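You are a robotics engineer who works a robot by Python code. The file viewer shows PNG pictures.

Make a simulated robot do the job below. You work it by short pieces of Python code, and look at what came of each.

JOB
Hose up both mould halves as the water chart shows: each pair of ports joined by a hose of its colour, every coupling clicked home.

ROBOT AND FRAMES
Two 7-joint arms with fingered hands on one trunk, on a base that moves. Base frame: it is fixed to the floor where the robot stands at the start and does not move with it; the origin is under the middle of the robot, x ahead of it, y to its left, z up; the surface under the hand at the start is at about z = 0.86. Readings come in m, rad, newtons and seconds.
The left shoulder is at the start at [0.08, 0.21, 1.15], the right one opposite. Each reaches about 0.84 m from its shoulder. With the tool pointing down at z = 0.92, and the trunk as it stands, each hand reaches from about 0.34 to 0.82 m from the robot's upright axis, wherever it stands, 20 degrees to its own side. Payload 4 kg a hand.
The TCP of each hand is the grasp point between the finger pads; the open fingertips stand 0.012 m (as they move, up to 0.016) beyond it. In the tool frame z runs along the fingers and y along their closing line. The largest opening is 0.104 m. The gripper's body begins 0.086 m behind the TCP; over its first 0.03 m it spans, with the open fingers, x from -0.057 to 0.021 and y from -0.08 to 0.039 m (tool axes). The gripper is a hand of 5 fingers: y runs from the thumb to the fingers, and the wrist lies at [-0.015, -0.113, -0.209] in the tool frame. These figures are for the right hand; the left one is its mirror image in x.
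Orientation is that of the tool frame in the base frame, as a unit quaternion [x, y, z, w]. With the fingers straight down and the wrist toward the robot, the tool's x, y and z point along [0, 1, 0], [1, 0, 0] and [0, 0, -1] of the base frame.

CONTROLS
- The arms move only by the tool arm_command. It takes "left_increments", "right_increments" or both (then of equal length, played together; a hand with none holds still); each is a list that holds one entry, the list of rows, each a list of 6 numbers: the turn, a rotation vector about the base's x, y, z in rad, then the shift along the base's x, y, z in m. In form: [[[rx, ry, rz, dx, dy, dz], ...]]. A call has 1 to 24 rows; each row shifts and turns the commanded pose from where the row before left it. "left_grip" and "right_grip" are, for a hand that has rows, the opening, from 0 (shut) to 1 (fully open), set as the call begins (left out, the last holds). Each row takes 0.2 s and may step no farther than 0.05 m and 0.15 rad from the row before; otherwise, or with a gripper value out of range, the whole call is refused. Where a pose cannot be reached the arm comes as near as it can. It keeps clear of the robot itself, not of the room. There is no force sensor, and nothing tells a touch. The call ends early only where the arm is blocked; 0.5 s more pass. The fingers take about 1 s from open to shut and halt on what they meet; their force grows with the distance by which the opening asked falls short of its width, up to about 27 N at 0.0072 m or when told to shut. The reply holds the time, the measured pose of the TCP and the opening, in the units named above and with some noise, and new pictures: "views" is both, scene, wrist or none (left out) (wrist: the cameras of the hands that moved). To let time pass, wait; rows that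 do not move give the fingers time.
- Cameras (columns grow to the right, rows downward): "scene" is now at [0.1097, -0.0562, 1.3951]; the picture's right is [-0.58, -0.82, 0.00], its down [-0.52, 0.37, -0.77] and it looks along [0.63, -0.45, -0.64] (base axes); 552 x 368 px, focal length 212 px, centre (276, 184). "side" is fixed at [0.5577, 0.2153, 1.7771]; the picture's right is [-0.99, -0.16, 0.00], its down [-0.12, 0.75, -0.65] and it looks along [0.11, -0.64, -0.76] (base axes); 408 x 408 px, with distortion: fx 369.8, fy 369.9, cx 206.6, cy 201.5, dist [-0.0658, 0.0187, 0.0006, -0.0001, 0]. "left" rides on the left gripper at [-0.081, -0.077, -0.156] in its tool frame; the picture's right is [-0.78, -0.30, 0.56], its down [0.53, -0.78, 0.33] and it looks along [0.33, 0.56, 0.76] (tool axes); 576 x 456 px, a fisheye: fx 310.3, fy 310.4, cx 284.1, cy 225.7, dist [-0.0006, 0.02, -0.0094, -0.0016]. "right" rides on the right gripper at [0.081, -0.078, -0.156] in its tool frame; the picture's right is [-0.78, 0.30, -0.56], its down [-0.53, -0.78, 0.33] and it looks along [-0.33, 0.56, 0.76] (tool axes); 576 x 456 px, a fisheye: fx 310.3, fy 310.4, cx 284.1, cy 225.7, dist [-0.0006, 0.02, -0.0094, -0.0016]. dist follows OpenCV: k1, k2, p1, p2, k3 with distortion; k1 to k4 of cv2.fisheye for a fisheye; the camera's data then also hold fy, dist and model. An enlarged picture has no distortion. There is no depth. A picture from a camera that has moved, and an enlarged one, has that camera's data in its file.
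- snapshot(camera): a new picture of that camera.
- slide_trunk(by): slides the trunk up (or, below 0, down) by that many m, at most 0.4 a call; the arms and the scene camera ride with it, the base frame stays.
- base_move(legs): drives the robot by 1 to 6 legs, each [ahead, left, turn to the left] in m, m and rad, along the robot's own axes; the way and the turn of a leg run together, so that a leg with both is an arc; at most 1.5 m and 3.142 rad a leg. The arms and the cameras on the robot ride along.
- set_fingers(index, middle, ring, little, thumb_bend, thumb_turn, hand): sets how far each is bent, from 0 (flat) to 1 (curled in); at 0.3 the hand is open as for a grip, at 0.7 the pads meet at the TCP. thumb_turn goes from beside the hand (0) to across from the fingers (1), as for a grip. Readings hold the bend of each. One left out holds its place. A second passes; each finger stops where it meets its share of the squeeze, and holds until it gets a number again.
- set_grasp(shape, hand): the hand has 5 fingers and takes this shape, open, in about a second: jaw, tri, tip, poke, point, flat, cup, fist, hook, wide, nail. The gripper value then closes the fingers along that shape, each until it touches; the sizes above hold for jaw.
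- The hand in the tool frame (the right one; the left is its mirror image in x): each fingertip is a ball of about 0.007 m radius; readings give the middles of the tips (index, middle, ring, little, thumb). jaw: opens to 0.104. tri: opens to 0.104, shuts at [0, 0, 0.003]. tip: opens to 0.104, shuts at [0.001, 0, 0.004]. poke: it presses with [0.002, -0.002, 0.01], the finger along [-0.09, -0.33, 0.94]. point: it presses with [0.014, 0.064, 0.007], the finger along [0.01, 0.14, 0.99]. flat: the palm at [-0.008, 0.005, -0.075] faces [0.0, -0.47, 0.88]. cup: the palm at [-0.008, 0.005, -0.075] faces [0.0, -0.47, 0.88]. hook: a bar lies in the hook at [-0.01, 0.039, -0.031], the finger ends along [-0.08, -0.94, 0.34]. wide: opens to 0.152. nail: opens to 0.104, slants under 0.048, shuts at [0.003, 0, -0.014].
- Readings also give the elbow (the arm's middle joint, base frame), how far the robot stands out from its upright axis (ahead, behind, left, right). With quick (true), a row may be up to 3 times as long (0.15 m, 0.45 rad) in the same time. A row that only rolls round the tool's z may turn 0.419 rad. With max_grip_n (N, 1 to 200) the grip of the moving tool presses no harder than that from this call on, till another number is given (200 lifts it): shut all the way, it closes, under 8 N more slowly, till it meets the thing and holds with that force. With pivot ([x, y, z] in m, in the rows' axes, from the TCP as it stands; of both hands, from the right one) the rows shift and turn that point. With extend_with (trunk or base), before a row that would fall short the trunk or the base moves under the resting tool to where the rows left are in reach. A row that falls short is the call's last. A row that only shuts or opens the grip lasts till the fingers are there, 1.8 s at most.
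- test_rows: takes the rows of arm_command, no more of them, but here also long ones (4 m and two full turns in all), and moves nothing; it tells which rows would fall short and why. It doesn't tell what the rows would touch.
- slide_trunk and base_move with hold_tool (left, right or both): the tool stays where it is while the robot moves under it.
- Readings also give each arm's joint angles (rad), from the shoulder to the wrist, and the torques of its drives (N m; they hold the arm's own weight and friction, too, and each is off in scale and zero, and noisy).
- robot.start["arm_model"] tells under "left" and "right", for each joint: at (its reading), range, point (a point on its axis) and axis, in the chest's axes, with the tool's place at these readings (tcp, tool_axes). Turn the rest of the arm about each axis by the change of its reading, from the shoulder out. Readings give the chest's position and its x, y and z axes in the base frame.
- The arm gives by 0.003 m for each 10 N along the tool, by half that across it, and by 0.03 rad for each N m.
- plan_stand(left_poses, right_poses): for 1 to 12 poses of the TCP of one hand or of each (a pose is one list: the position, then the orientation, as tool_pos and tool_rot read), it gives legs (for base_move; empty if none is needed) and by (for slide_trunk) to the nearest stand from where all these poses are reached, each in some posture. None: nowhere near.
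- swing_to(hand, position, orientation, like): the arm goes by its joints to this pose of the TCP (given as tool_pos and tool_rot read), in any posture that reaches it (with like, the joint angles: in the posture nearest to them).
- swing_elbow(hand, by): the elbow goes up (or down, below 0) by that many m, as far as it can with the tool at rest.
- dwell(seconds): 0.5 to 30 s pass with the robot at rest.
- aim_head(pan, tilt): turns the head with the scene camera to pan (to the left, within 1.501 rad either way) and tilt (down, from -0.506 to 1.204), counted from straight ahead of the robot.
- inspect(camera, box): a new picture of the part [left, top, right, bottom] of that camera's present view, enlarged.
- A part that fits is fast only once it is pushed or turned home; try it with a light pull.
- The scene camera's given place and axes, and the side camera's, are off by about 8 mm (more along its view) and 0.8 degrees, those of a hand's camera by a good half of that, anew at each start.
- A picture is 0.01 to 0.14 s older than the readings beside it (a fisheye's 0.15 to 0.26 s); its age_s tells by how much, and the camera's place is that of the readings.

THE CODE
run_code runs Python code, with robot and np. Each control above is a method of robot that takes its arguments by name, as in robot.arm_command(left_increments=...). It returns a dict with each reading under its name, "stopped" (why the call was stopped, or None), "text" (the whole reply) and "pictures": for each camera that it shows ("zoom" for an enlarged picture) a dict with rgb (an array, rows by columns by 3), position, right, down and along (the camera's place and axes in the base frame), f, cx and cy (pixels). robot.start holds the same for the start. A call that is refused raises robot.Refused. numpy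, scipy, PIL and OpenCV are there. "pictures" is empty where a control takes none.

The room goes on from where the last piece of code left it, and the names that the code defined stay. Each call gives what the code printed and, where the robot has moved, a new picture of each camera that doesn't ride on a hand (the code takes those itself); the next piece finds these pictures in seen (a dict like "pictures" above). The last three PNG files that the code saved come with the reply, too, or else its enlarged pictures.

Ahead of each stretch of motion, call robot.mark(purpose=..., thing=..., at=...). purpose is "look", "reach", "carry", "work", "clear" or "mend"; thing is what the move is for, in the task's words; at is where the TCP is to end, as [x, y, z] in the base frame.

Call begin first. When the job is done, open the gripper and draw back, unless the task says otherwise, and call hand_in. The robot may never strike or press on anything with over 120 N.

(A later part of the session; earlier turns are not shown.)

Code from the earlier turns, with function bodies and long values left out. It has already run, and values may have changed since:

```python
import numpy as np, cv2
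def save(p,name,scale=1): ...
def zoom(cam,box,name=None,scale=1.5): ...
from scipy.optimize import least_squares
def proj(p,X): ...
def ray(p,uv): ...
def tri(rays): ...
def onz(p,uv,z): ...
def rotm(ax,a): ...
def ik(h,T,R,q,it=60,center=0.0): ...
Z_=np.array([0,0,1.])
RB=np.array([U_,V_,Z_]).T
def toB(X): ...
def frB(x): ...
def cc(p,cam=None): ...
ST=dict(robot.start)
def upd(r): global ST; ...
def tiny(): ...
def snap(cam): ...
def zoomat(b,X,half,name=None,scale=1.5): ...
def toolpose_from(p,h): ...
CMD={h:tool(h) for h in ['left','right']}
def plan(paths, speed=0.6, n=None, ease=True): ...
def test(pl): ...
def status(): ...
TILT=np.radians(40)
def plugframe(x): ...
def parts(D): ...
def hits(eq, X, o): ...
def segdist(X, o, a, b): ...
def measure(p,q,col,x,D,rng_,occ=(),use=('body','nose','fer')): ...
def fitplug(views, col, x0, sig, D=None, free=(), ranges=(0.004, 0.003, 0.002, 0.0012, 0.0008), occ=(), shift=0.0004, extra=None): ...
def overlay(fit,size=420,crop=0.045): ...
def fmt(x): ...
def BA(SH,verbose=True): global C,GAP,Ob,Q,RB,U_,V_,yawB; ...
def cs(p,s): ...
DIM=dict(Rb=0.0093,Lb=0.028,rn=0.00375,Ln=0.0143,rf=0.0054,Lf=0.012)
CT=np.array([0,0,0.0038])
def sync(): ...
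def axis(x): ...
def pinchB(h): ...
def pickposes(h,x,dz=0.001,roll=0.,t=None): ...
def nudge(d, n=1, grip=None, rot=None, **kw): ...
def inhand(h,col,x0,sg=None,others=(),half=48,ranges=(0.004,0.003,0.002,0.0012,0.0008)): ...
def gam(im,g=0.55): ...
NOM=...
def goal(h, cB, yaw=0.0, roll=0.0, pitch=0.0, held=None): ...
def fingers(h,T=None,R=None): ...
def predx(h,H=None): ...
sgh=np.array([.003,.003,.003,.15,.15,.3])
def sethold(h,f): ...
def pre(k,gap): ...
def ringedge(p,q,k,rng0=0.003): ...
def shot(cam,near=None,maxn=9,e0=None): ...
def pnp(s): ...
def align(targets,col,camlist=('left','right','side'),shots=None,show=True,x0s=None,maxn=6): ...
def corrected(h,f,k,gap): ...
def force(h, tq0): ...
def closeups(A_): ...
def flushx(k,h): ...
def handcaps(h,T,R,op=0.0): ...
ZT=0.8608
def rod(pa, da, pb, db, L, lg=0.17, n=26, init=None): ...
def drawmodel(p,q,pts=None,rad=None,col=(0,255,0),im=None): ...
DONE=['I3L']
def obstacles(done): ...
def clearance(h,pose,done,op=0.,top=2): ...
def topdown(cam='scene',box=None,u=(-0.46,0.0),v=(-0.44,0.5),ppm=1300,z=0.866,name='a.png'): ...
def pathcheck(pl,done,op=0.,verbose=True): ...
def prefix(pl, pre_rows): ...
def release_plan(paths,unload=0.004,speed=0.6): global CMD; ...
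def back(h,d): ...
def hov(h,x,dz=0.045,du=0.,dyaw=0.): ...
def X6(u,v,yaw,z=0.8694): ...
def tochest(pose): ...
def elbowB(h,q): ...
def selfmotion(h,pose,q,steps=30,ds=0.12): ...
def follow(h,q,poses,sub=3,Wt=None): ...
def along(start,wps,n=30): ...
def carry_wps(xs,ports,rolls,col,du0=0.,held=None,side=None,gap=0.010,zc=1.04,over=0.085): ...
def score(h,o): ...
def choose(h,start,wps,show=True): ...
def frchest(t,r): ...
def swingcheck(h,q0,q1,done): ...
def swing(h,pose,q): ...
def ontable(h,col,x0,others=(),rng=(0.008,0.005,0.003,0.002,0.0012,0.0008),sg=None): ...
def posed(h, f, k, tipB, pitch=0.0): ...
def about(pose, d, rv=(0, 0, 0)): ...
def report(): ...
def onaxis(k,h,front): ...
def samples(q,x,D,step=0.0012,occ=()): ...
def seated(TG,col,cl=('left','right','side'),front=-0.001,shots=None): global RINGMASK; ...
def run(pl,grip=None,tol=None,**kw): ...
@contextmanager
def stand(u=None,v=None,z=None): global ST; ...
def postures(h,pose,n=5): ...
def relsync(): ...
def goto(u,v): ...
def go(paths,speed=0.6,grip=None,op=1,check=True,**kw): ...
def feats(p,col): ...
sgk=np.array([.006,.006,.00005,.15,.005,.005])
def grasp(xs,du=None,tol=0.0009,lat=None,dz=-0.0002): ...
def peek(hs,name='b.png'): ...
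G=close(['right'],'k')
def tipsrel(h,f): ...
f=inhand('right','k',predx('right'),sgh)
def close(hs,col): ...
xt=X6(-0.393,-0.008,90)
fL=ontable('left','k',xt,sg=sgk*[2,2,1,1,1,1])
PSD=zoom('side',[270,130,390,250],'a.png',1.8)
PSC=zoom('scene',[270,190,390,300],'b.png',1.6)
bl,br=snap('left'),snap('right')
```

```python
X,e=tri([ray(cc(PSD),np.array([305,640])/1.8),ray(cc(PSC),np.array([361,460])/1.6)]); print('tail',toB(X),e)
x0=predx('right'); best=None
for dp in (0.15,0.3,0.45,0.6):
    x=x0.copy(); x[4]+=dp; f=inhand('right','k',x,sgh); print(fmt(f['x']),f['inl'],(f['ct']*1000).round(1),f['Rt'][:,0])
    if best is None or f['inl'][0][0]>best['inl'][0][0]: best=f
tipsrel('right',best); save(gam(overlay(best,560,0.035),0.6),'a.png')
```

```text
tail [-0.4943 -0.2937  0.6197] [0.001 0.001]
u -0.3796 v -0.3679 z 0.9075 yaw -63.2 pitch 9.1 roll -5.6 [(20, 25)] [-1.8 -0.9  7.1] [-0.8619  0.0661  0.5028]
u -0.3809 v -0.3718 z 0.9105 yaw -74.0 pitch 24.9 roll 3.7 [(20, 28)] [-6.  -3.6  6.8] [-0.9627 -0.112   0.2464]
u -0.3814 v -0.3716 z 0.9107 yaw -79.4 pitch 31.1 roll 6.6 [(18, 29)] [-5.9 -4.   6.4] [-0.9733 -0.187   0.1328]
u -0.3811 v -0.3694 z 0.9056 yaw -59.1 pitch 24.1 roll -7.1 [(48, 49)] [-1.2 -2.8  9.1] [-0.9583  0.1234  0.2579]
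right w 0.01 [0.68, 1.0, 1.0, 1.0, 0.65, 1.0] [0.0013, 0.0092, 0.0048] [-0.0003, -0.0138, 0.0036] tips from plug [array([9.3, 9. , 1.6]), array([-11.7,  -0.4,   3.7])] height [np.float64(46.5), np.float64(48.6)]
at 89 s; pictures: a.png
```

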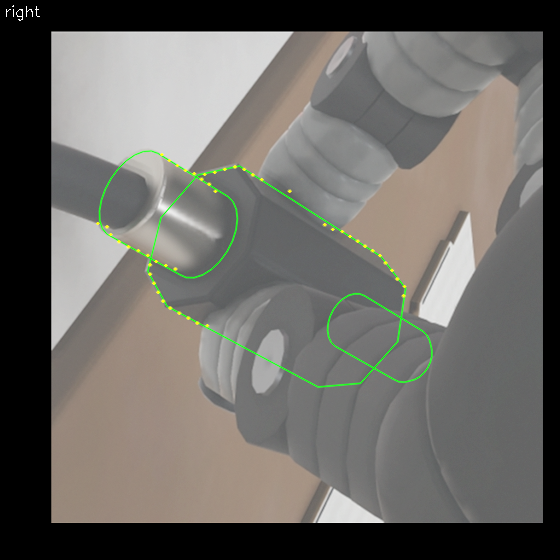

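```python
def pp(h,pB,yaw,pitch,roll=0.):
    # pinch pose for a plug whose nose has this yaw and pitch (deg); works straight down too
    y,pt=np.radians(yaw),np.radians(pitch); hz=RB@np.array([np.cos(y),np.sin(y),0]); a=hz*np.cos(pt)+Z_*np.sin(pt); up=-hz*np.sin(pt)+Z_*np.cos(pt)
    up=rotm(a,np.radians(roll)*(1 if h=='right' else -1))@up; z=a*np.sin(TILT)-up*np.cos(TILT); x=a*np.cos(TILT)+up*np.sin(TILT)
    if h=='right': x=-x
    R=np.array([x,np.cross(z,x),z]).T; return frB(pB)-R@CT,R
def apart(pl):
    n=len(next(iter(pl.values()))[1]); d=[]
    for i in range(n):
        P=[handcaps(h,*(pl[h][1][i] if h in pl else CMD[h])) for h in ('left','right')]
        d.append((np.linalg.norm(P[0][0][:,None]-P[1][0][None],axis=2)-P[0][1][:,None]-P[1][1][None]).min())
    return min(d)
def go(paths,speed=0.6,grip=None,op=1,dry=False,minapart=0.01,**kw):
    pl=plan(paths,speed=speed); pc=pathcheck(pl,DONE,op,verbose=False); ap=apart(pl); t=test(pl)['text']
    for h in pl: print(h,len(pl[h][0]),'rows',pc[h][:3])
    print('hands apart',round(ap*1000))
    if dry:
        print(t[:200])
        for h in pl: print(h,score(h,follow(h,ST[h+'_joint angles'],pl[h][1])))
        return pl
    if 'every row is in reach' not in t: print(t[:500]); raise RuntimeError('not in reach')
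    if ap<minapart: raise RuntimeError('hands too close')
    return run(pl,grip=grip,**kw)
sync()
W={'right':[pp('right',[-0.36,-0.37,1.03],-62,12),pp('right',[-0.30,-0.35,1.2],-60,28),pp('right',[-0.25,-0.33,1.31],-60,35)],
   'left':[pp('left',[-0.38,0.0,0.96],95,-20),pp('left',[-0.35,-0.08,0.98],110,-60),pp('left',[-0.33,-0.16,0.98],120,-85)]}
pl=go(W,speed=0.5,dry=True)
q=follow('left',ST['left_joint angles'],pl['left'][1])[-1][0]; print(score('left',follow('left',q,along(pl['left'][1][-1],[pp('left',[-0.29,-0.27,0.965],120,-88)]))))
tiny()
```

```text
right 24 rows [(77, 'table', 'middle', 0), (197, 'hose O3K', 'index', 0), (199, 'hose I3L', 'index', 0)]
left 24 rows [(79, 'table', 'middle', 0), (119, 'hose I3L', 'index', 22), (128, 'hose O3K', 'index', 23)]
hands apart 29
every row is in reach
left fingertips at the last pose, as now bent (base frame): [[0.462, -0.576, 0.98], [0.423, -0.543, 1.009], [0.414, -0.528, 1.004], [0.41, -0.516, 1.0], [0.417, -0.589, 0.98]]
ri
right {'s': np.float64(0.36534042508823766), 'mg': np.float64(0.37), 'j6': np.float64(1.28), 'elz': np.float64(1.09), 'inn': np.float64(0.35), 'err': np.float64(0.0), 'qend': array([ 0.44,  1.62, -1.27,  1.58,  0.26, -1.6 , -0.14])}
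left {'s': np.float64(0.19770506333570262), 'mg': np.float64(0.2), 'j6': np.float64(1.09), 'elz': np.float64(1.03), 'inn': np.float64(0.29), 'err': np.float64(0.0), 'qend': array([ 0.4 ,  0.6 , -1.26,  1.66, -0.08, -1.09,  1.84])}
{'s': np.float64(0.49717756820824005), 'mg': np.float64(0.86), 'j6': np.float64(1.0), 'elz': np.float64(1.03), 'inn': np.float64(0.22), 'err': np.float64(0.0), 'qend': array([-0.05,  0.78, -1.13,  1.24, -0.14, -1.  ,  2.14])}
at 89 s; pictures: scene, side, t.png
```

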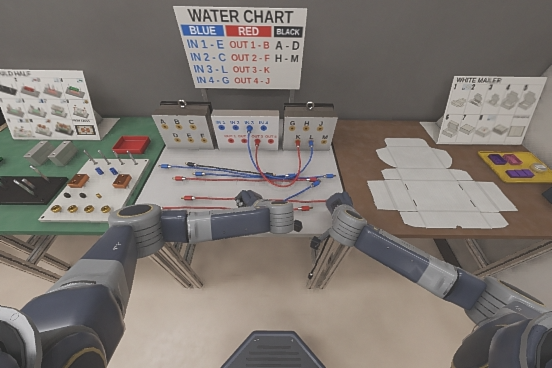

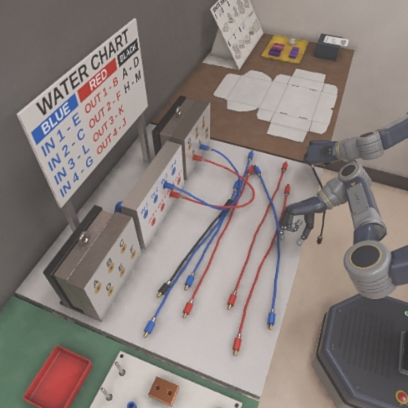

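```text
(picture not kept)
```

```python
W={'right':[pp('right',[-0.375,-0.37,1.03],-62,12),pp('right',[-0.345,-0.355,1.21],-60,30),pp('right',[-0.27,-0.34,1.315],-60,36)],
   'left':[pp('left',[-0.38,0.02,0.96],95,-20),pp('left',[-0.365,-0.05,0.98],110,-60),pp('left',[-0.35,-0.14,0.985],120,-85)]}
robot.mark(purpose='mend',thing='black hose whose free end slid off the table edge',at=W['right'][-1][0].tolist())
go(W,speed=0.5); status()
PSD=zoom('side',[230,60,400,230],'a.png',1.8); PSD['cam']='side'
PSC=zoom('scene',[260,60,400,220],'b.png',1.8); PSC['cam']='scene'
bl,br=snap('left'),snap('right'); save(np.hstack([bl['rgb'],br['rgb']]),'c.png',1.2)
```

```text
right 24 rows [(77, 'table', 'middle', 0), (197, 'hose O3K', 'index', 0), (199, 'hose I3L', 'index', 0)]
left 24 rows [(79, 'table', 'middle', 0), (137, 'hose I3L', 'index', 22), (144, 'hose O3K', 'index', 23)]
hands apart 31
left tcp [-0.351  -0.1366  0.9885] err mm [0.3 1.  0.8] rot err deg [-0.12 -0.04  0.12] w 0.0321 elbow [-0.69  0.18  1.02] q [ 0.55  0.54 -1.34  1.78 -0.09 -1.12  1.79]
right tcp [-0.2699 -0.3362  1.3175] err mm [2.  0.6 1.6] rot err deg [-0.31 -0.33 -0.  ] w 0.0003 elbow [-0.55 -0.5   1.29] q [ 0.48  1.62 -1.25  1.68  0.26 -1.66 -0.16]
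at 95 s; pictures: scene, side, a.png, b.png, c.png
```

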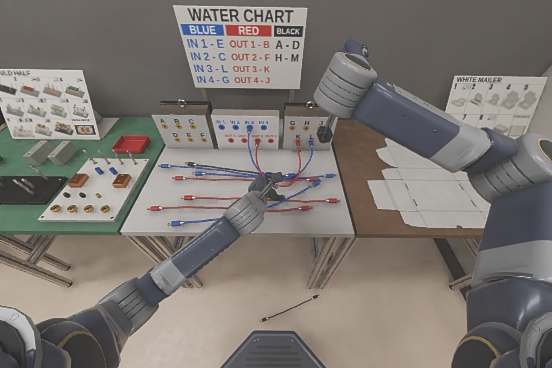

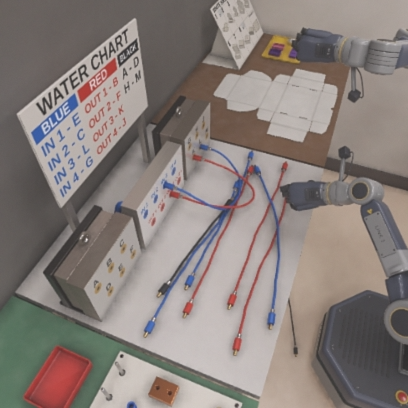

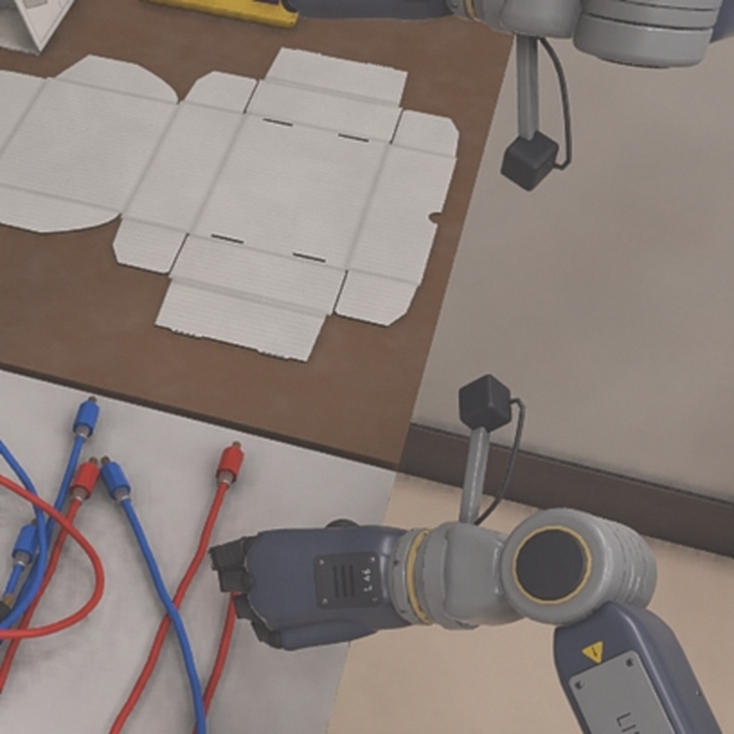

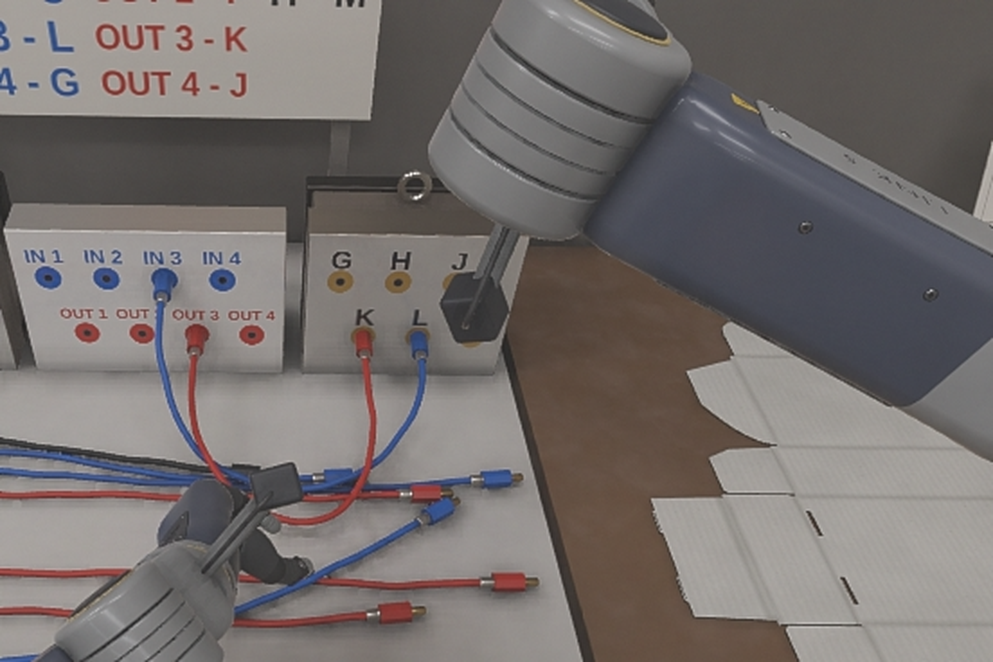

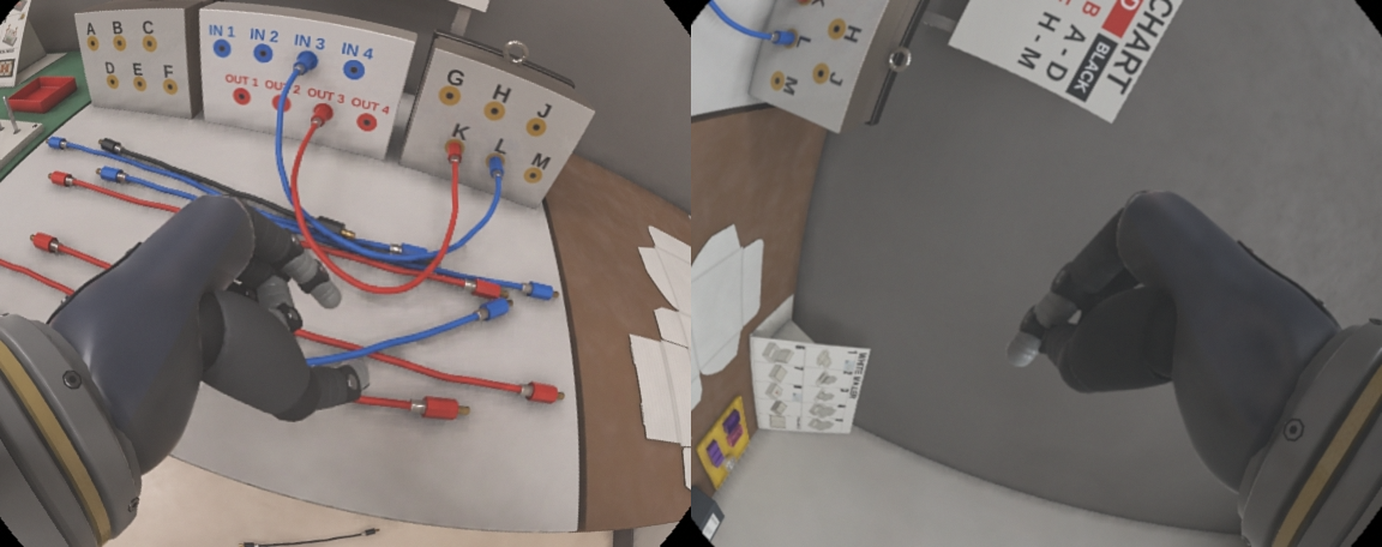

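```python
PSC=zoom('scene',[250,280,330,333],'a.png',1.6); PSC['cam']='scene'
PSD=zoom('side',[258,290,332,364],'b.png',1.6); PSD['cam']='side'
b=snap('left'); PL_=zoom('left',[180,396,340,456],'c.png',1.4); PL_['cam']='left'
```

```text
at 95 s; pictures: a.png, b.png, c.png
```

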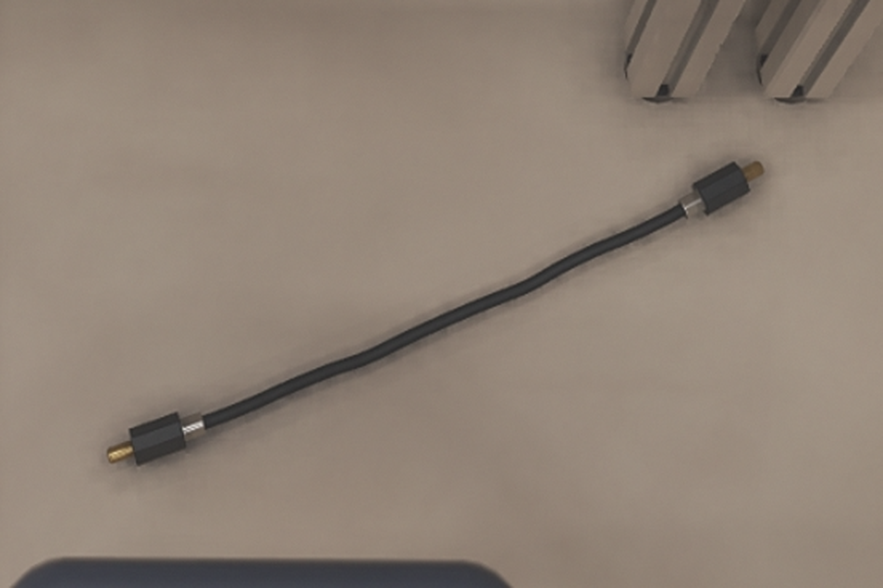

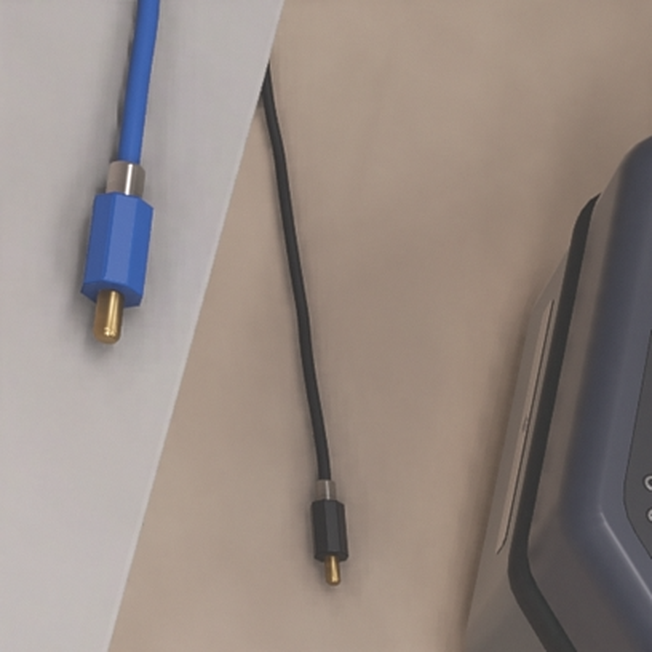

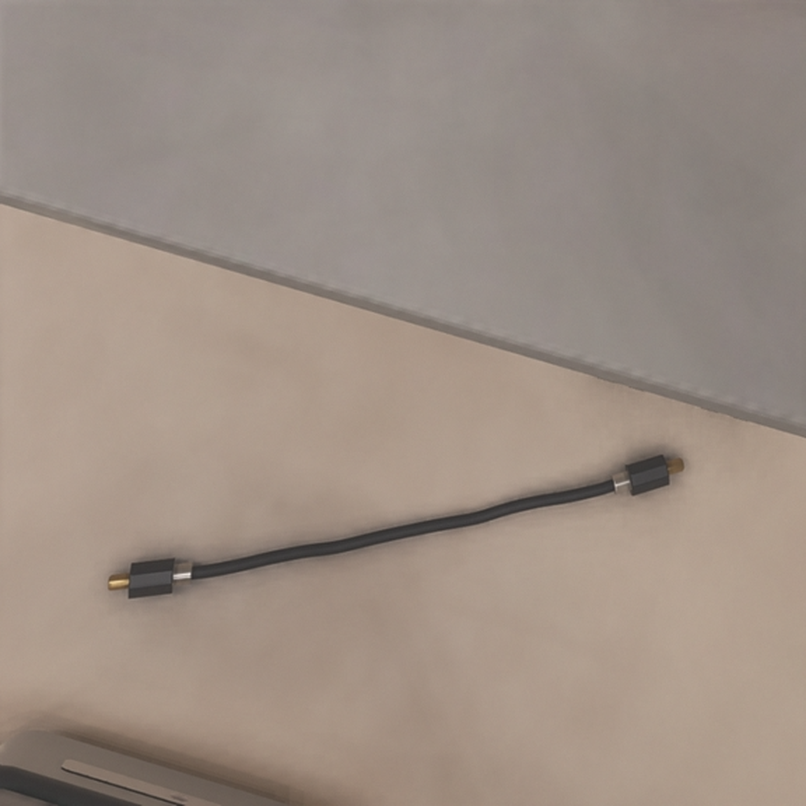

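```python
def fl(p,uv,s): return toB(onz(cc(p),np.array(uv)/s,0.0086))
print('L',fl(PSC,(158,438),1.6),fl(PL_,(152,578),1.4),fl(PSD,(329,528),1.6),'nose',fl(PSC,(108,456),1.6),'fer',fl(PSC,(203,422),1.6))
print('R',fl(PSC,(722,188),1.6),fl(PL_,(647,474),1.4),'nose',fl(PSC,(762,166),1.6),'fer',fl(PSC,(684,208),1.6))
print('mid',fl(PSC,(450,317),1.6))
vs=[(PSC,cc(PSC)),(PL_,cc(PL_))]; FL={}
for h,uv,yw in [('left',(158,438),110),('right',(722,188),-60)]:
    c=fl(PSC,uv,1.6); vs=[(p,cc(p)) for p in [zoomat(snap('left'),frB(c),48),zoomat(snap('scene'),frB(c),46)]]
    f=fitplug(vs,'k',X6(c[0],c[1],yw,0.0095),np.array([.01,.01,.0001,.2,.01,.3]),shift=0.002,ranges=(0.006,0.004,0.003,0.002)); print(h,fmt(f['x']),f['inl'],f['sh']); FL[h]=f['x']
print(ST['trunk travel left (down, up)'],toB(ST['chest position']),ST['stands out'])
for ub,vb in [(-0.885,-0.128),(-0.92,-0.13),(-0.95,-0.13),(-0.99,-0.1)]:
    with stand(ub,vb,0.63):
        print(ub,vb)
        for h in FL: print('  ',h,ik(h,*tochest(hov(h,FL[h],0)),[0.7,0.6,-1.3,1.0,-0.2,-1.2,0.4],it=200,center=0.2))
tiny()
```

```text
L [-0.5631 -0.072   0.0095] [-0.5583 -0.0815  0.0095] [-0.5625 -0.0711  0.0095] nose [-0.5715 -0.045   0.0095] fer [-0.5555 -0.0965  0.0095]
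R [-0.4374 -0.3968  0.0095] [-0.4293 -0.4044  0.0095] nose [-0.4256 -0.4218  0.0095] fer [-0.448  -0.3734  0.0095]
mid [-0.5042 -0.2348  0.0095]
left u -0.5628 v -0.0707 z 0.0095 yaw 107.9 pitch 0.1 roll 0.1 [(58, 60), (119, 141)] [-0.0008 -0.0007  0.001   0.001 ]
right u -0.4357 v -0.3960 z 0.0095 yaw -64.8 pitch -0.0 roll -0.2 [(54, 54), (108, 117)] [ 0.0001 -0.0016  0.0005  0.0023]
[-0.656, 0.184] [-0.885  -0.1295  1.2812] [0.64, 0.27, 0.376, 0.435]
-0.885 -0.128
   left (array([-0.7158,  0.5071, -0.9954,  0.4941, -0.0799, -1.5737,  1.576 ]), np.float64(4.562457698981573e-16), np.float64(0.4334607697177293))
   right (array([ 1.2517,  0.4479, -2.1732,  1.0625, -0.8554, -0.687 ,  0.9909]), np.float64(2.471917640213447e-16), np.float64(0.3923831709422587))
-0.92 -0.13
   left (array([-0.7263,  0.5787, -0.9934,  0.3668, -0.0479, -1.487 ,  1.5324]), np.float64(1.502125820094674e-16), np.float64(0.3318943544815246))
   right (array([ 1.2007,  0.1615, -1.5489,  0.9635, -1.074 , -0.4082,  0.6197]), np.float64(2.859289647946344e-16), np.float64(0.6667654384806381))
-0.95 -0.13
   left (array([-0.7934,  0.664 , -0.9697,  0.1763,  0.0002, -1.3755,  1.4956]), np.float64(2.337991582180076e-16), np.float64(0.14138646094711255))
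   right (array([ 0.7989,  0.2509, -1.2535,  0.8618, -1.0061, -0.434 ,  0.6741]), np.float64(4.122125689313619e-16), np.float64(0.8269183370997002))
-0.99 -0.1
   left (array([-0.8592,  0.766 , -0.9362,  0.0349,  0.0331, -1.2688,  1.4442]), np.float64(0.024101529419357923), np.float64(0.0))
   right (array([ 0.6337,  0.418 , -1.2273,  0.6921, -0.9237, -0.3905,  0.7926]), np.float64(4.2912571571305775e-16), np.float64(0.6571777178005367))
at 95 s; pictures: t.png
```

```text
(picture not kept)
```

```python
robot.mark(purpose='mend',thing='black hose on the floor',at=frB(FL['right'][:3]).tolist())
b0=toB(np.r_[ST['robot x, y, heading'][:2],0]); ub,vb=-0.985,-0.27
for nm,(u_,v_) in {'a':(ub,vb)}.items():
    with stand(u_,v_,0.63):
        for h in FL:
            print(h,postures(h,hov(h,FL[h],0)),postures(h,hov(h,FL[h],0.1)))
    with stand(u_,v_):
        d=RB@np.array([u_-b0[0],v_-b0[1],0])
        WW={'left':[pp('left',[-0.52,-0.17,0.95],105,-45),pp('left',[-0.585,-0.02,0.80],100,0)],'right':[pp('right',[-0.47,-0.47,1.08],-60,12),pp('right',[-0.53,-0.44,0.80],-65,0)]}
        for h in FL: o=follow(h,ST[h+'_joint angles'],along((CMD[h][0]+d,CMD[h][1]),WW[h])); print(h,score(h,o),elbowB(h,o[-1][0]))
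save(snap('right'),'a.png',1.0)
```

```text
left (np.float64(-4.13), [-0.22, 0.89, -2.56, 0.68, 1.03, -1.21, 1.79], [-0.67, -0.1, 0.45]) (np.float64(-3.45), [-0.07, 1.21, -2.56, 1.19, 1.01, -1.38, 1.89], [-0.62, -0.07, 0.54])
right (np.float64(-4.18), [-0.2, 0.86, -2.51, 0.53, 0.42, -0.79, 1.53], [-0.67, -0.44, 0.45]) (np.float64(-3.46), [-0.03, 1.2, -2.54, 1.08, 0.43, -1.0, 1.51], [-0.62, -0.48, 0.54])
left {'s': np.float64(0.3151005910453217), 'mg': np.float64(0.32), 'j6': np.float64(1.15), 'elz': np.float64(1.02), 'inn': np.float64(0.31), 'err': np.float64(0.0), 'qend': array([ 0.8 ,  0.75, -2.12,  1.56, -0.1 , -1.69,  1.22])} [-0.7712  0.1048  1.0693]
right {'s': np.float64(0.27816624663854744), 'mg': np.float64(0.28), 'j6': np.float64(1.25), 'elz': np.float64(1.05), 'inn': np.float64(0.37), 'err': np.float64(0.0), 'qend': array([ 0.88,  0.67, -2.12,  1.58, -0.37, -1.25,  0.79])} [-0.7974 -0.6414  1.0535]
at 95 s; pictures: a.png
```

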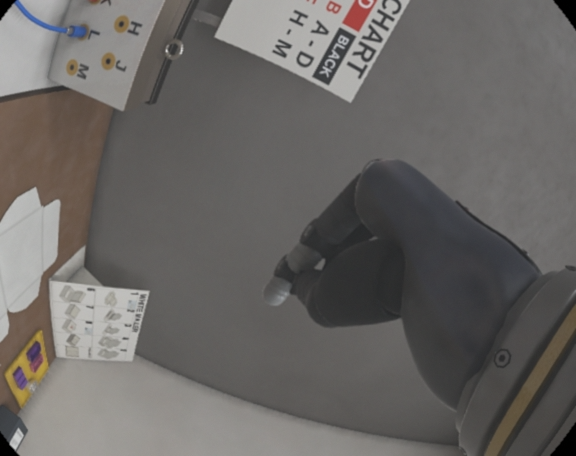

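```python
def boxd(P,lo,hi):
    d=np.maximum(np.array(lo)-P,P-np.array(hi)); return np.linalg.norm(np.maximum(d,0),axis=1)+np.minimum(d.max(1),0)
def clearance(h,pose,done,op=0.,top=2):
    P,Rr,Nm=handcaps(h,*pose,op); out={}
    if done:
        Po,Ro,No=obstacles(done); D=np.linalg.norm(P[:,None]-Po[None],axis=2)-Rr[:,None]-Ro[None]
        for n in set(No): d=D[:,No==n].min(1); i=d.argmin(); out[str(n)]=(round(d[i]*1000),str(Nm[i]))
    b=toB(np.r_[ST['robot x, y, heading'][:2],0]); tips=np.isin(Nm,['index','thumb'])&(P[:,0]>-0.42)
    for nm,lo,hi,skip in [('face',[0,-0.385,0.86],[0.12,0.385,1.043],False),('table',[-0.44,-1.3,0.82],[0.3,1.3,ZT],tips),('leg',[-0.395,-0.46,0],[-0.33,-0.33,0.83],False),
                          ('base',[b[0]-0.27,b[1]-0.2,0],[b[0]+0.275,b[1]+0.2,0.26],False),('green things',[-0.42,0.45,0.86],[0.1,0.9,0.945],False)]:
        d=np.where(skip,9,boxd(P,lo,hi)-Rr); out[nm]=(round(d.min()*1000),str(Nm[d.argmin()]))
    return sorted(((v[0],k,v[1]) for k,v in out.items()))[:top]
goto(ub,vb)
go(WW,speed=0.6,grip={'right':0.31}); status(); print(ST['stands out'])
```

```text
base [-0.9879 -0.2695] -0.17
left 21 rows [(79, 'table', 'index', 15), (165, 'leg', 'index', 0), (244, 'hose O3K', 'index', 0)]
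right 21 rows [(48, 'table', 'index', 17), (98, 'leg', 'index', 17), (345, 'hose O3K', 'index', 16)]
hands apart 52
left tcp [-0.5852 -0.0234  0.7982] err mm [-0.6 -1.  -4.7] rot err deg [-0.08  0.17 -0.01] w 0.0321 elbow [-0.78  0.1   1.07] q [ 0.82  0.74 -2.13  1.55 -0.12 -1.69  1.22]
right tcp [-0.5315 -0.436   0.8034] err mm [-0.5  1.8  0.5] rot err deg [-0.32 -0.19  0.31] w 0.0345 elbow [-0.8  -0.64  1.05] q [ 0.88  0.66 -2.12  1.58 -0.38 -1.25  0.79]
[0.494, 0.27, 0.441, 0.438]
at 101 s; pictures: scene, side
```

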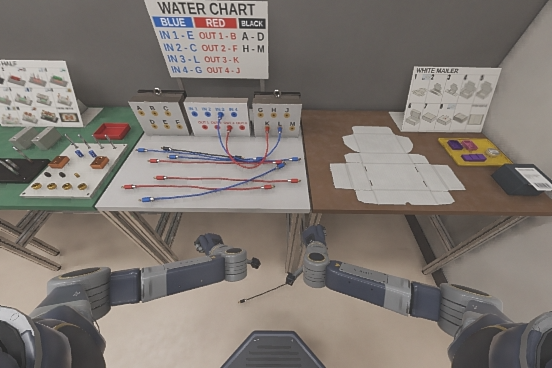

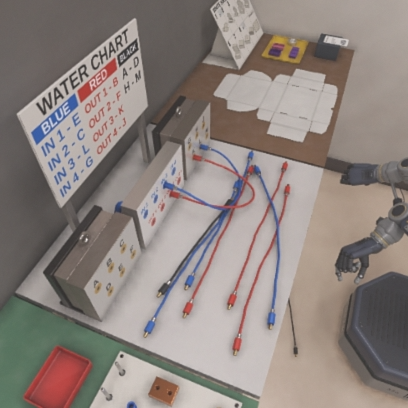

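```python
upd(robot.slide_trunk(by=-0.4)); d=ST['trunk travel left (down, up)'][0]; upd(robot.slide_trunk(by=d+0.006)); sync(); print(ST['trunk travel left (down, up)'],toB(ST['chest position'])); status()
go({'right':[hov('right',FL['right'],0.085,-0.035),hov('right',FL['right'],0.045,-0.005)]},speed=0.4); status()
sgf=np.array([.008,.008,.002,.15,.01,.3])
fR=ontable('right','k',FL['right'],others=['left'],sg=sgf); save(gam(overlay(fR,420,0.035),0.65),'a.png'); save(np.hstack([snap('left')['rgb'],snap('right')['rgb']]),'b.png',1.1)
```

```text
[-0.006, 0.834] [-0.9865 -0.2719  0.6339]
left tcp [-0.5861 -0.0232  0.151 ] err mm [0. 0. 0.] rot err deg [0. 0. 0.] w 0.0321 elbow [-0.77  0.1   0.42] q [ 0.81  0.75 -2.13  1.55 -0.11 -1.69  1.22]
right tcp [-0.532  -0.4357  0.1537] err mm [0. 0. 0.] rot err deg [0. 0. 0.] w 0.0345 elbow [-0.79 -0.64  0.4 ] q [ 0.87  0.67 -2.12  1.58 -0.38 -1.25  0.8 ]
right 10 rows [(8, 'base', 'camera', 0), (18, 'leg', 'index', 9), (508, 'table', 'wrist', 0)]
hands apart 39
left tcp [-0.5862 -0.0233  0.1504] err mm [-0.1 -0.1 -0.6] rot err deg [-0.03 -0.   -0.01] w 0.0321 elbow [-0.78  0.1   0.42] q [ 0.81  0.75 -2.13  1.54 -0.11 -1.68  1.23]
right tcp [-0.4425 -0.3932  0.0571] err mm [ 0.5 -2.2 -0.3] rot err deg [ 0.18  0.25 -0.18] w 0.0345 elbow [-0.74 -0.54  0.39] q [ 0.22  0.62 -1.64  0.83 -0.35 -0.92  0.96]
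Traceback (most recent call last):
  File "code20", line 53, in measure
    sm,ppm=samples(q,x,D,occ=occ); sm=[s for s in sm if s[0] in use]
           ~~~~~~~^^^^^^^^^^^^^^^
  File "code54", line 4, in samples
    sm,ppm=_samples(q,x,D,step,occ); c,R=plugframe(x); PT=parts(D); out=[]; o=toB(q['position'])
           ~~~~~~~~^^^^^^^^^^^^^^^^
  File "code20", line 37, in samples
    for k in PT: ok&=~(hits(EQ[k],X,o)&(nm!=k))
                       ~~~~^^^^^^^^^^^
  File "code20", line 17, in hits
    d=o-X; num=-(X@eq[:,:3].T+eq[:,3]+1e-4); den=d@eq[:,:3].T
      ~^~
ValueError: operands could not be broadcast together with shapes (3,) (0,)
at 113 s; pictures: scene, side, 1034_zoom.png, 1036_zoom.png
```

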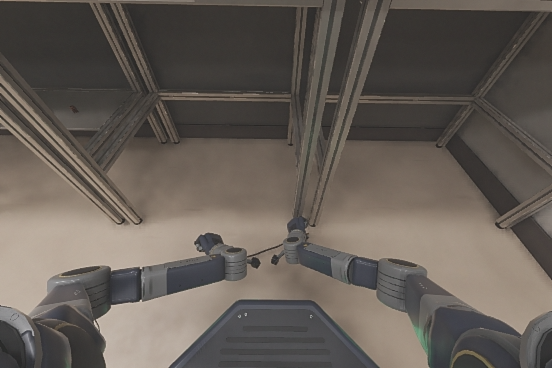

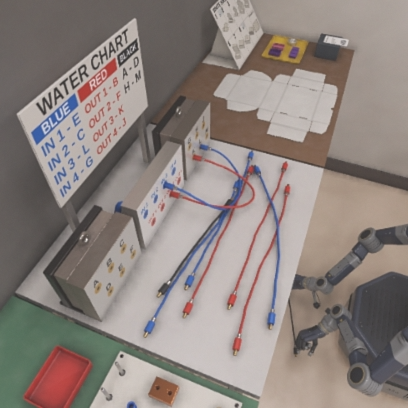

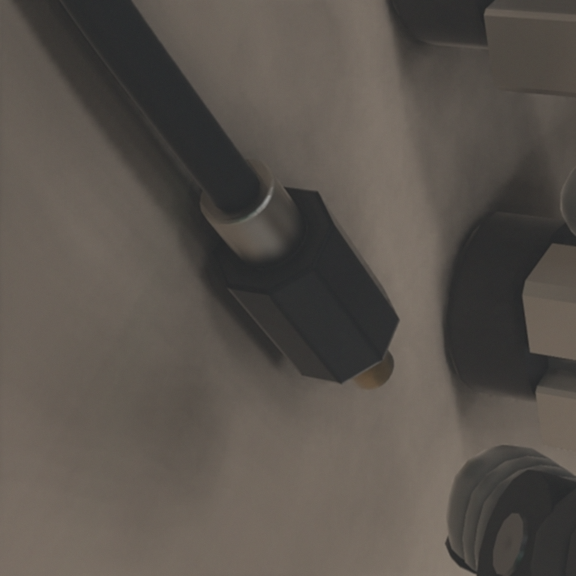

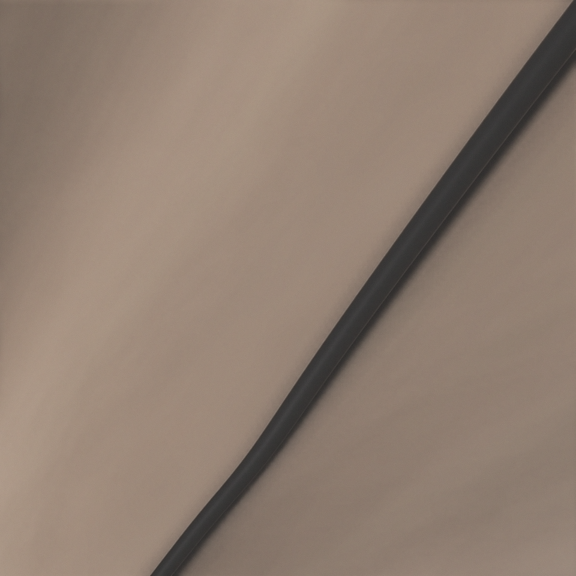

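```python
fR=ontable('right','k',FL['right'],sg=sgf); fR2=ontable('right','k',FL['right'],sg=np.array([.008,.008,.00005,.15,.005,.005]))
p,q=fR['views'][0]; PK=(p,q)
im=p['rgb'][130:430,160:460].astype(np.float32); im=(255*np.clip((im-25)/85,0,1)**0.7).astype(np.uint8); save(cv2.resize(im,(900,900),interpolation=cv2.INTER_CUBIC),'a.png')
save(np.hstack([gam(overlay(fR,420,0.03),0.55),gam(overlay(fR2,420,0.03),0.55)]),'b.png')
```

```text
right u -0.4339 v -0.3998 z 0.0078 yaw -64.8 pitch 0.1 roll -4.3 [(67, 71)] [-0.  0.]
right u -0.4360 v -0.3980 z 0.0095 yaw -64.2 pitch -0.3 roll -0.4 [(57, 69)] [-0. -0.]
at 113 s; pictures: a.png, b.png
```

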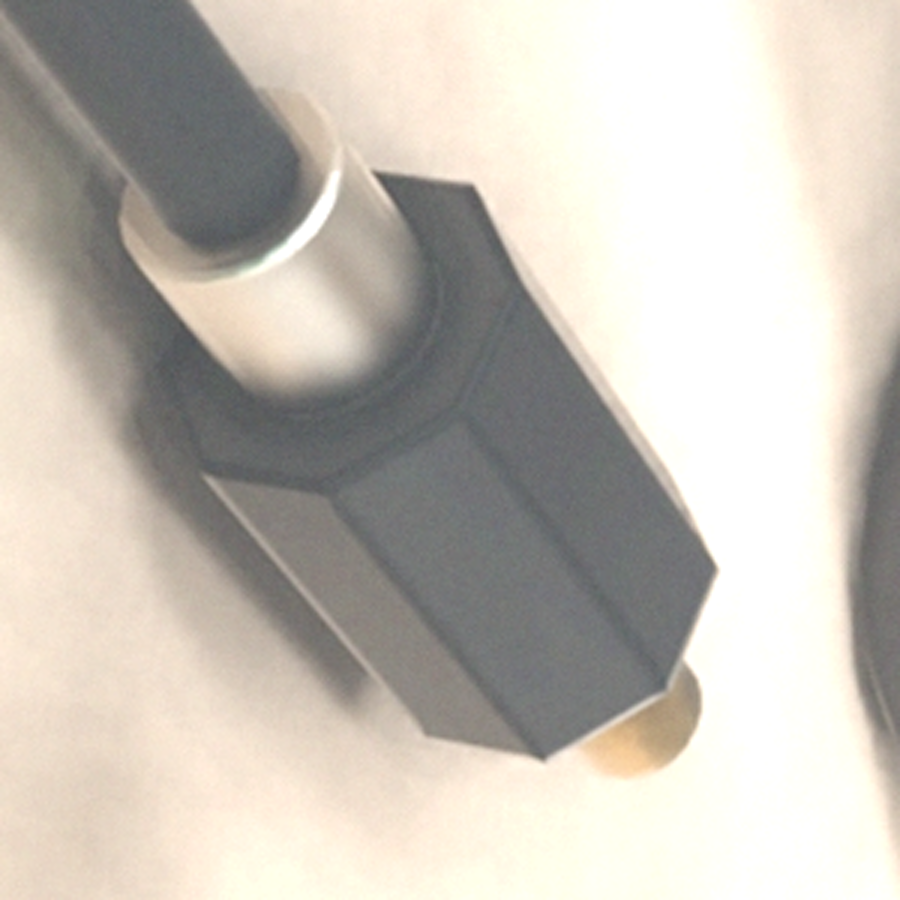

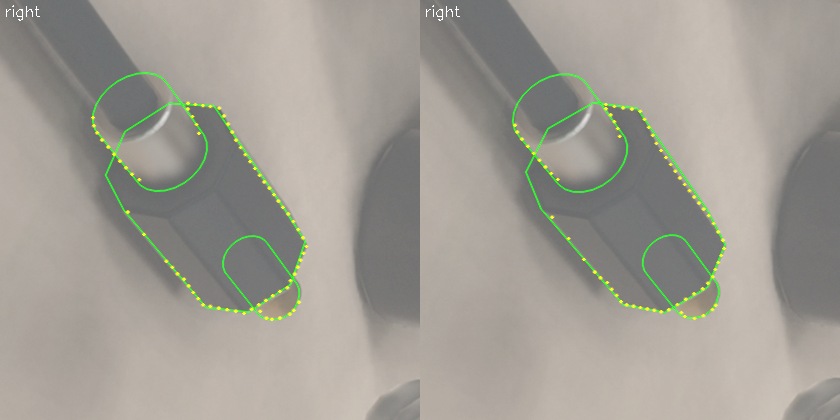

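```python
def cornerfit(q,pts,x0,sg=np.array([.01,.01,.01,.2,.1,.3])):
    V=parts(DIM)['body']; c,R=plugframe(x0); uv0=proj(q,c+V@R.T); idx=[int(np.argmin(np.linalg.norm(uv0[s*8:s*8+8]-np.array(a),axis=1)))+s*8 for s,a in pts]
    def rs(x): c,R=plugframe(x); return np.r_[(proj(q,c+V[idx]@R.T)-np.array([a for s,a in pts])).ravel(),(x-x0)/sg]
    so=least_squares(rs,x0,x_scale=[.001]*3+[.05]*3); print(idx,fmt(so.x),'rms',np.sqrt(np.mean(so.fun[:-6]**2)).round(2),np.sqrt(np.diag(np.linalg.inv(so.jac.T@so.jac)))[:3]); return so.x
tr=lambda a:(160+a[0]/3,130+a[1]/3)
pts=[(0,tr(a)) for a in [(474,184),(527,289),(461,411),(331,492),(201,472)]]+[(1,tr(a)) for a in [(719,571),(666,692),(546,761),(425,735)]]
xR=cornerfit(PK[1],pts,fR2['x']); tiny()
```

```text
[0, 1, 2, 3, 4, 9, 10, 11, 12] u -0.4358 v -0.3983 z 0.0095 yaw -64.0 pitch -1.2 roll 0.2 rms 0.7 [0.0008 0.0007 0.0006]
at 113 s; pictures: t.png
```

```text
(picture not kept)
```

```python
xR=fR2['x'].copy(); xR[4]=0
ZT_=ZT
grasp({'right':xR},dz=-0.001); G=close(['right'],'k')
```

```text
right pinch error mm [-0.6  0.8  0.8]
right u -0.4356 v -0.3952 z 0.0087 yaw -62.0 pitch -1.6 roll -0.5 [(35, 36)] in tool [-1.   1.6  5.2] [-0.747  0.042  0.663]
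right w 0.0216 [0.65, 1.0, 1.0, 1.0, 0.63, 1.0] [0.0006, 0.0139, 0.0032] [-0.0005, -0.0128, 0.0007] tips from plug [array([10. ,  7.6,  0.6]), array([-14.4,  -3.3,   3.1])] height [np.float64(-851.5), np.float64(-848.9)]
at 116 s; pictures: scene, side, a.png
```

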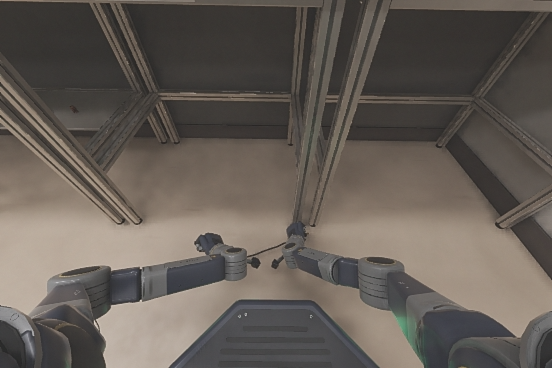

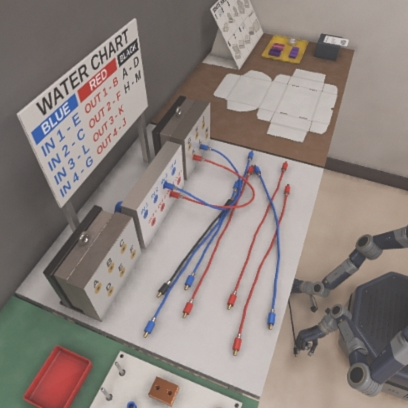

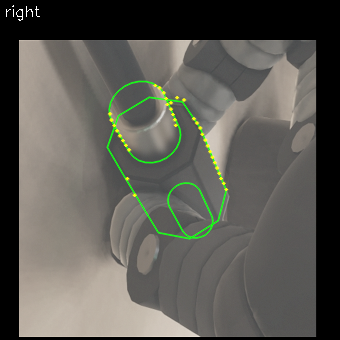

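```python
upd(robot.dwell(seconds=0.5)); f=inhand('right','k',predx('right'),sgh); tipsrel('right',f); print(fmt(f['x']),(f['ct']*1000).round(1),f['Rt'][:,0]); print(ST['right_fingertips'],ST['right_joint torques']); status()
def bright(im,lo=20,hi=130,g=0.7): return (255*np.clip((im.astype(np.float32)-lo)/(hi-lo),0,1)**g).astype(np.uint8)
b=snap('right'); T,R=toolpose_from(b,'right'); p=zoomat(b,T,70)
ps=zoomat(snap('scene'),T,24); save(np.hstack([bright(p['rgb']),cv2.resize(bright(ps['rgb']),(864,576))]),'a.png')
```

```text
right w 0.0201 [0.66, 1.0, 1.0, 1.0, 0.63, 1.0] [0.0006, 0.0139, 0.0032] [-0.0003, -0.012, 0.0013] tips from plug [array([10.2,  5.9,  0.5]), array([-13.4,  -4.8,   2.5])] height [np.float64(-851.6), np.float64(-849.6)]
u -0.4359 v -0.3939 z 0.0087 yaw -58.5 pitch -3.8 roll 4.1 [0.2 2.2 4.2] [-0.717   0.1047  0.6892]
[[0.0006, 0.0139, 0.0032], [-0.0074, -0.0023, -0.0585], [-0.0256, -0.0048, -0.0651], [-0.0372, -0.0054, -0.0713], [-0.0003, -0.012, 0.0013]] [-0.13, 9.34, 1.3, 3.1, -0.43, -0.16, 0.05]
left tcp [-0.5862 -0.0233  0.1504] err mm [ 0. -0. -0.] rot err deg [-0.01 -0.01 -0.  ] w 0.0321 elbow [-0.78  0.1   0.42] q [ 0.81  0.75 -2.13  1.54 -0.11 -1.68  1.23]
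right tcp [-0.439  -0.3925  0.012 ] err mm [-0.6  0.6  0.7] rot err deg [ 0.05 -0.08 -0.24] w 0.0201 elbow [-0.73 -0.5   0.39] q [-0.01  0.61 -1.58  0.52 -0.39 -0.79  1.15]
at 117 s; pictures: scene, side, a.png
```

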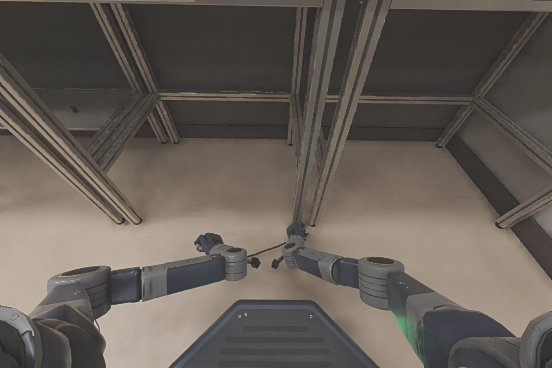

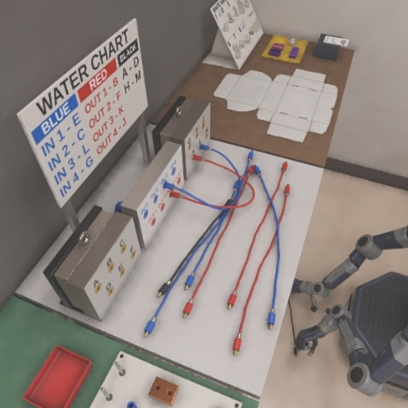

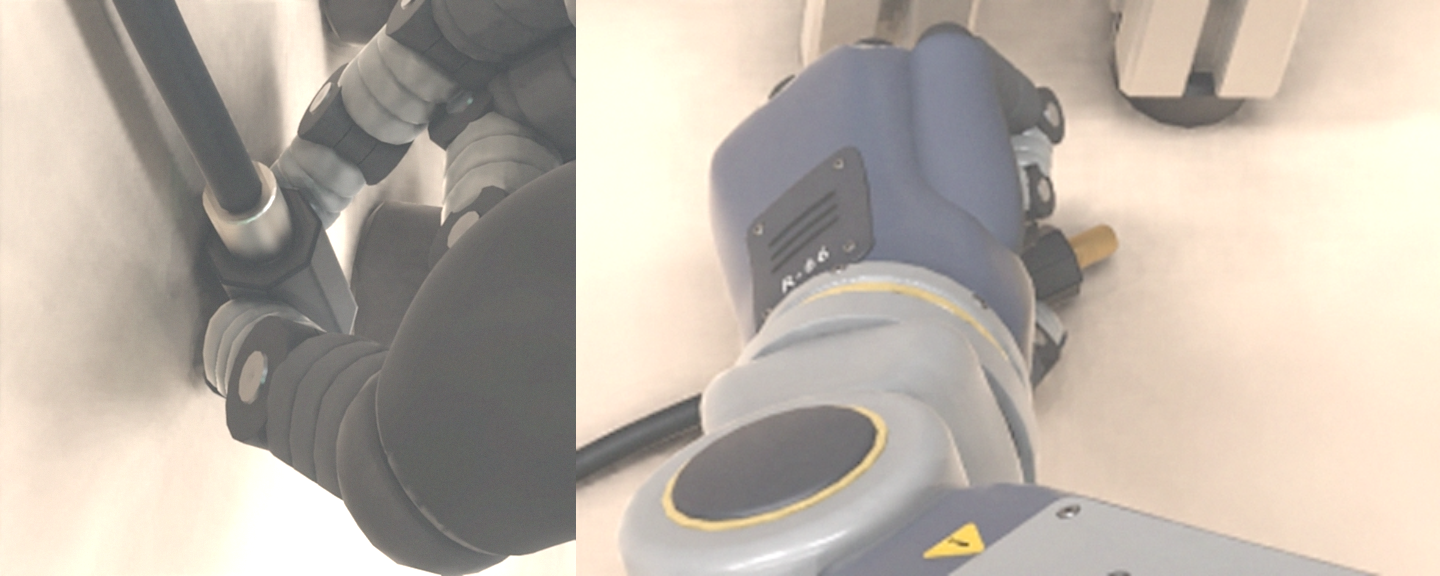

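```python
def tipsplug(h,f):
    # fingertip centres in the plug's own frame: along the nose, across, toward the hand
    ft=np.array(ST[h+'_fingertips']); a=f['Rt'][:,0]; l=np.array([0,1.,0]); l-=a*(a@l); l/=np.linalg.norm(l); w=np.cross(a,l); w*=-np.sign(w[2]); B=np.array([a,l,w])
    print(h,'w',ST[h+'_grip_width'],'tilt %.1f side %.1f'%(np.degrees(np.arctan2(a[2],abs(a[0]))),np.degrees(np.arcsin(a[1]))),'index',(B@(ft[0]-f['ct'])*1000).round(1),'thumb',(B@(ft[4]-f['ct'])*1000).round(1),f['inl'])
sync(); c=xR[:3]; xL=FL['left']
go({'right':[pp('right',c+[-0.004,0.002,0.012],-65,-4),pp('right',c+[-0.008,0.002,0.028],-66,-15)],'left':[hov('left',X6(-0.57,-0.04,105,0.0095),0.1),hov('left',xL,0.06)]},speed=0.3); status()
f=inhand('right','k',predx('right'),sgh); sethold('right',f); tipsplug('right',f)
fL=ontable('left','k',xL,sg=np.array([.01,.01,.001,.15,.1,.1])); 
save(bright(np.hstack([overlay(f,420,0.035),overlay(fL,420,0.035)]),20,170),'a.png'); zoom('scene',[205,215,325,295],'b.png',1.4);
```

```text
right 10 rows [(14, 'leg', 'index', 0), (71, 'base', 'wrist', 0), (552, 'table', 'wrist', 9)]
left 10 rows [(19, 'base', 'wrist', 1), (183, 'leg', 'camera', 9), (505, 'table', 'wrist', 0)]
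hands apart -16
Traceback (most recent call last):
  File "code79", line 7, in <module>
    go({'right':[pp('right',c+[-0.004,0.002,0.012],-65,-4),pp('right',c+[-0.008,0.002,0.028],-66,-15)],'left':[hov('left',X6(-0.57,-0.04,105,0.0095),0.1),hov('left',xL,0.06)]},speed=0.3); status()
    ~~^^^^^^^^^^^^^^^^^^^^^^^^^^^^^^^^^^^^^^^^^^^^^^^^^^^^^^^^^^^^^^^^^^^^^^^^^^^^^^^^^^^^^^^^^^^^^^^^^^^^^^^^^^^^^^^^^^^^^^^^^^^^^^^^^^^^^^^^^^^^^^^^^^^^^^^^^^^^^^^^^^^^^^^^^^^^^^^^^^^^
  File "code68", line 23, in go
    if ap<minapart: raise RuntimeError('hands too close')
                    ^^^^^^^^^^^^^^^^^^^^^^^^^^^^^^^^^^^^^
RuntimeError: hands too close
at 117 s; pictures: scene, side
```

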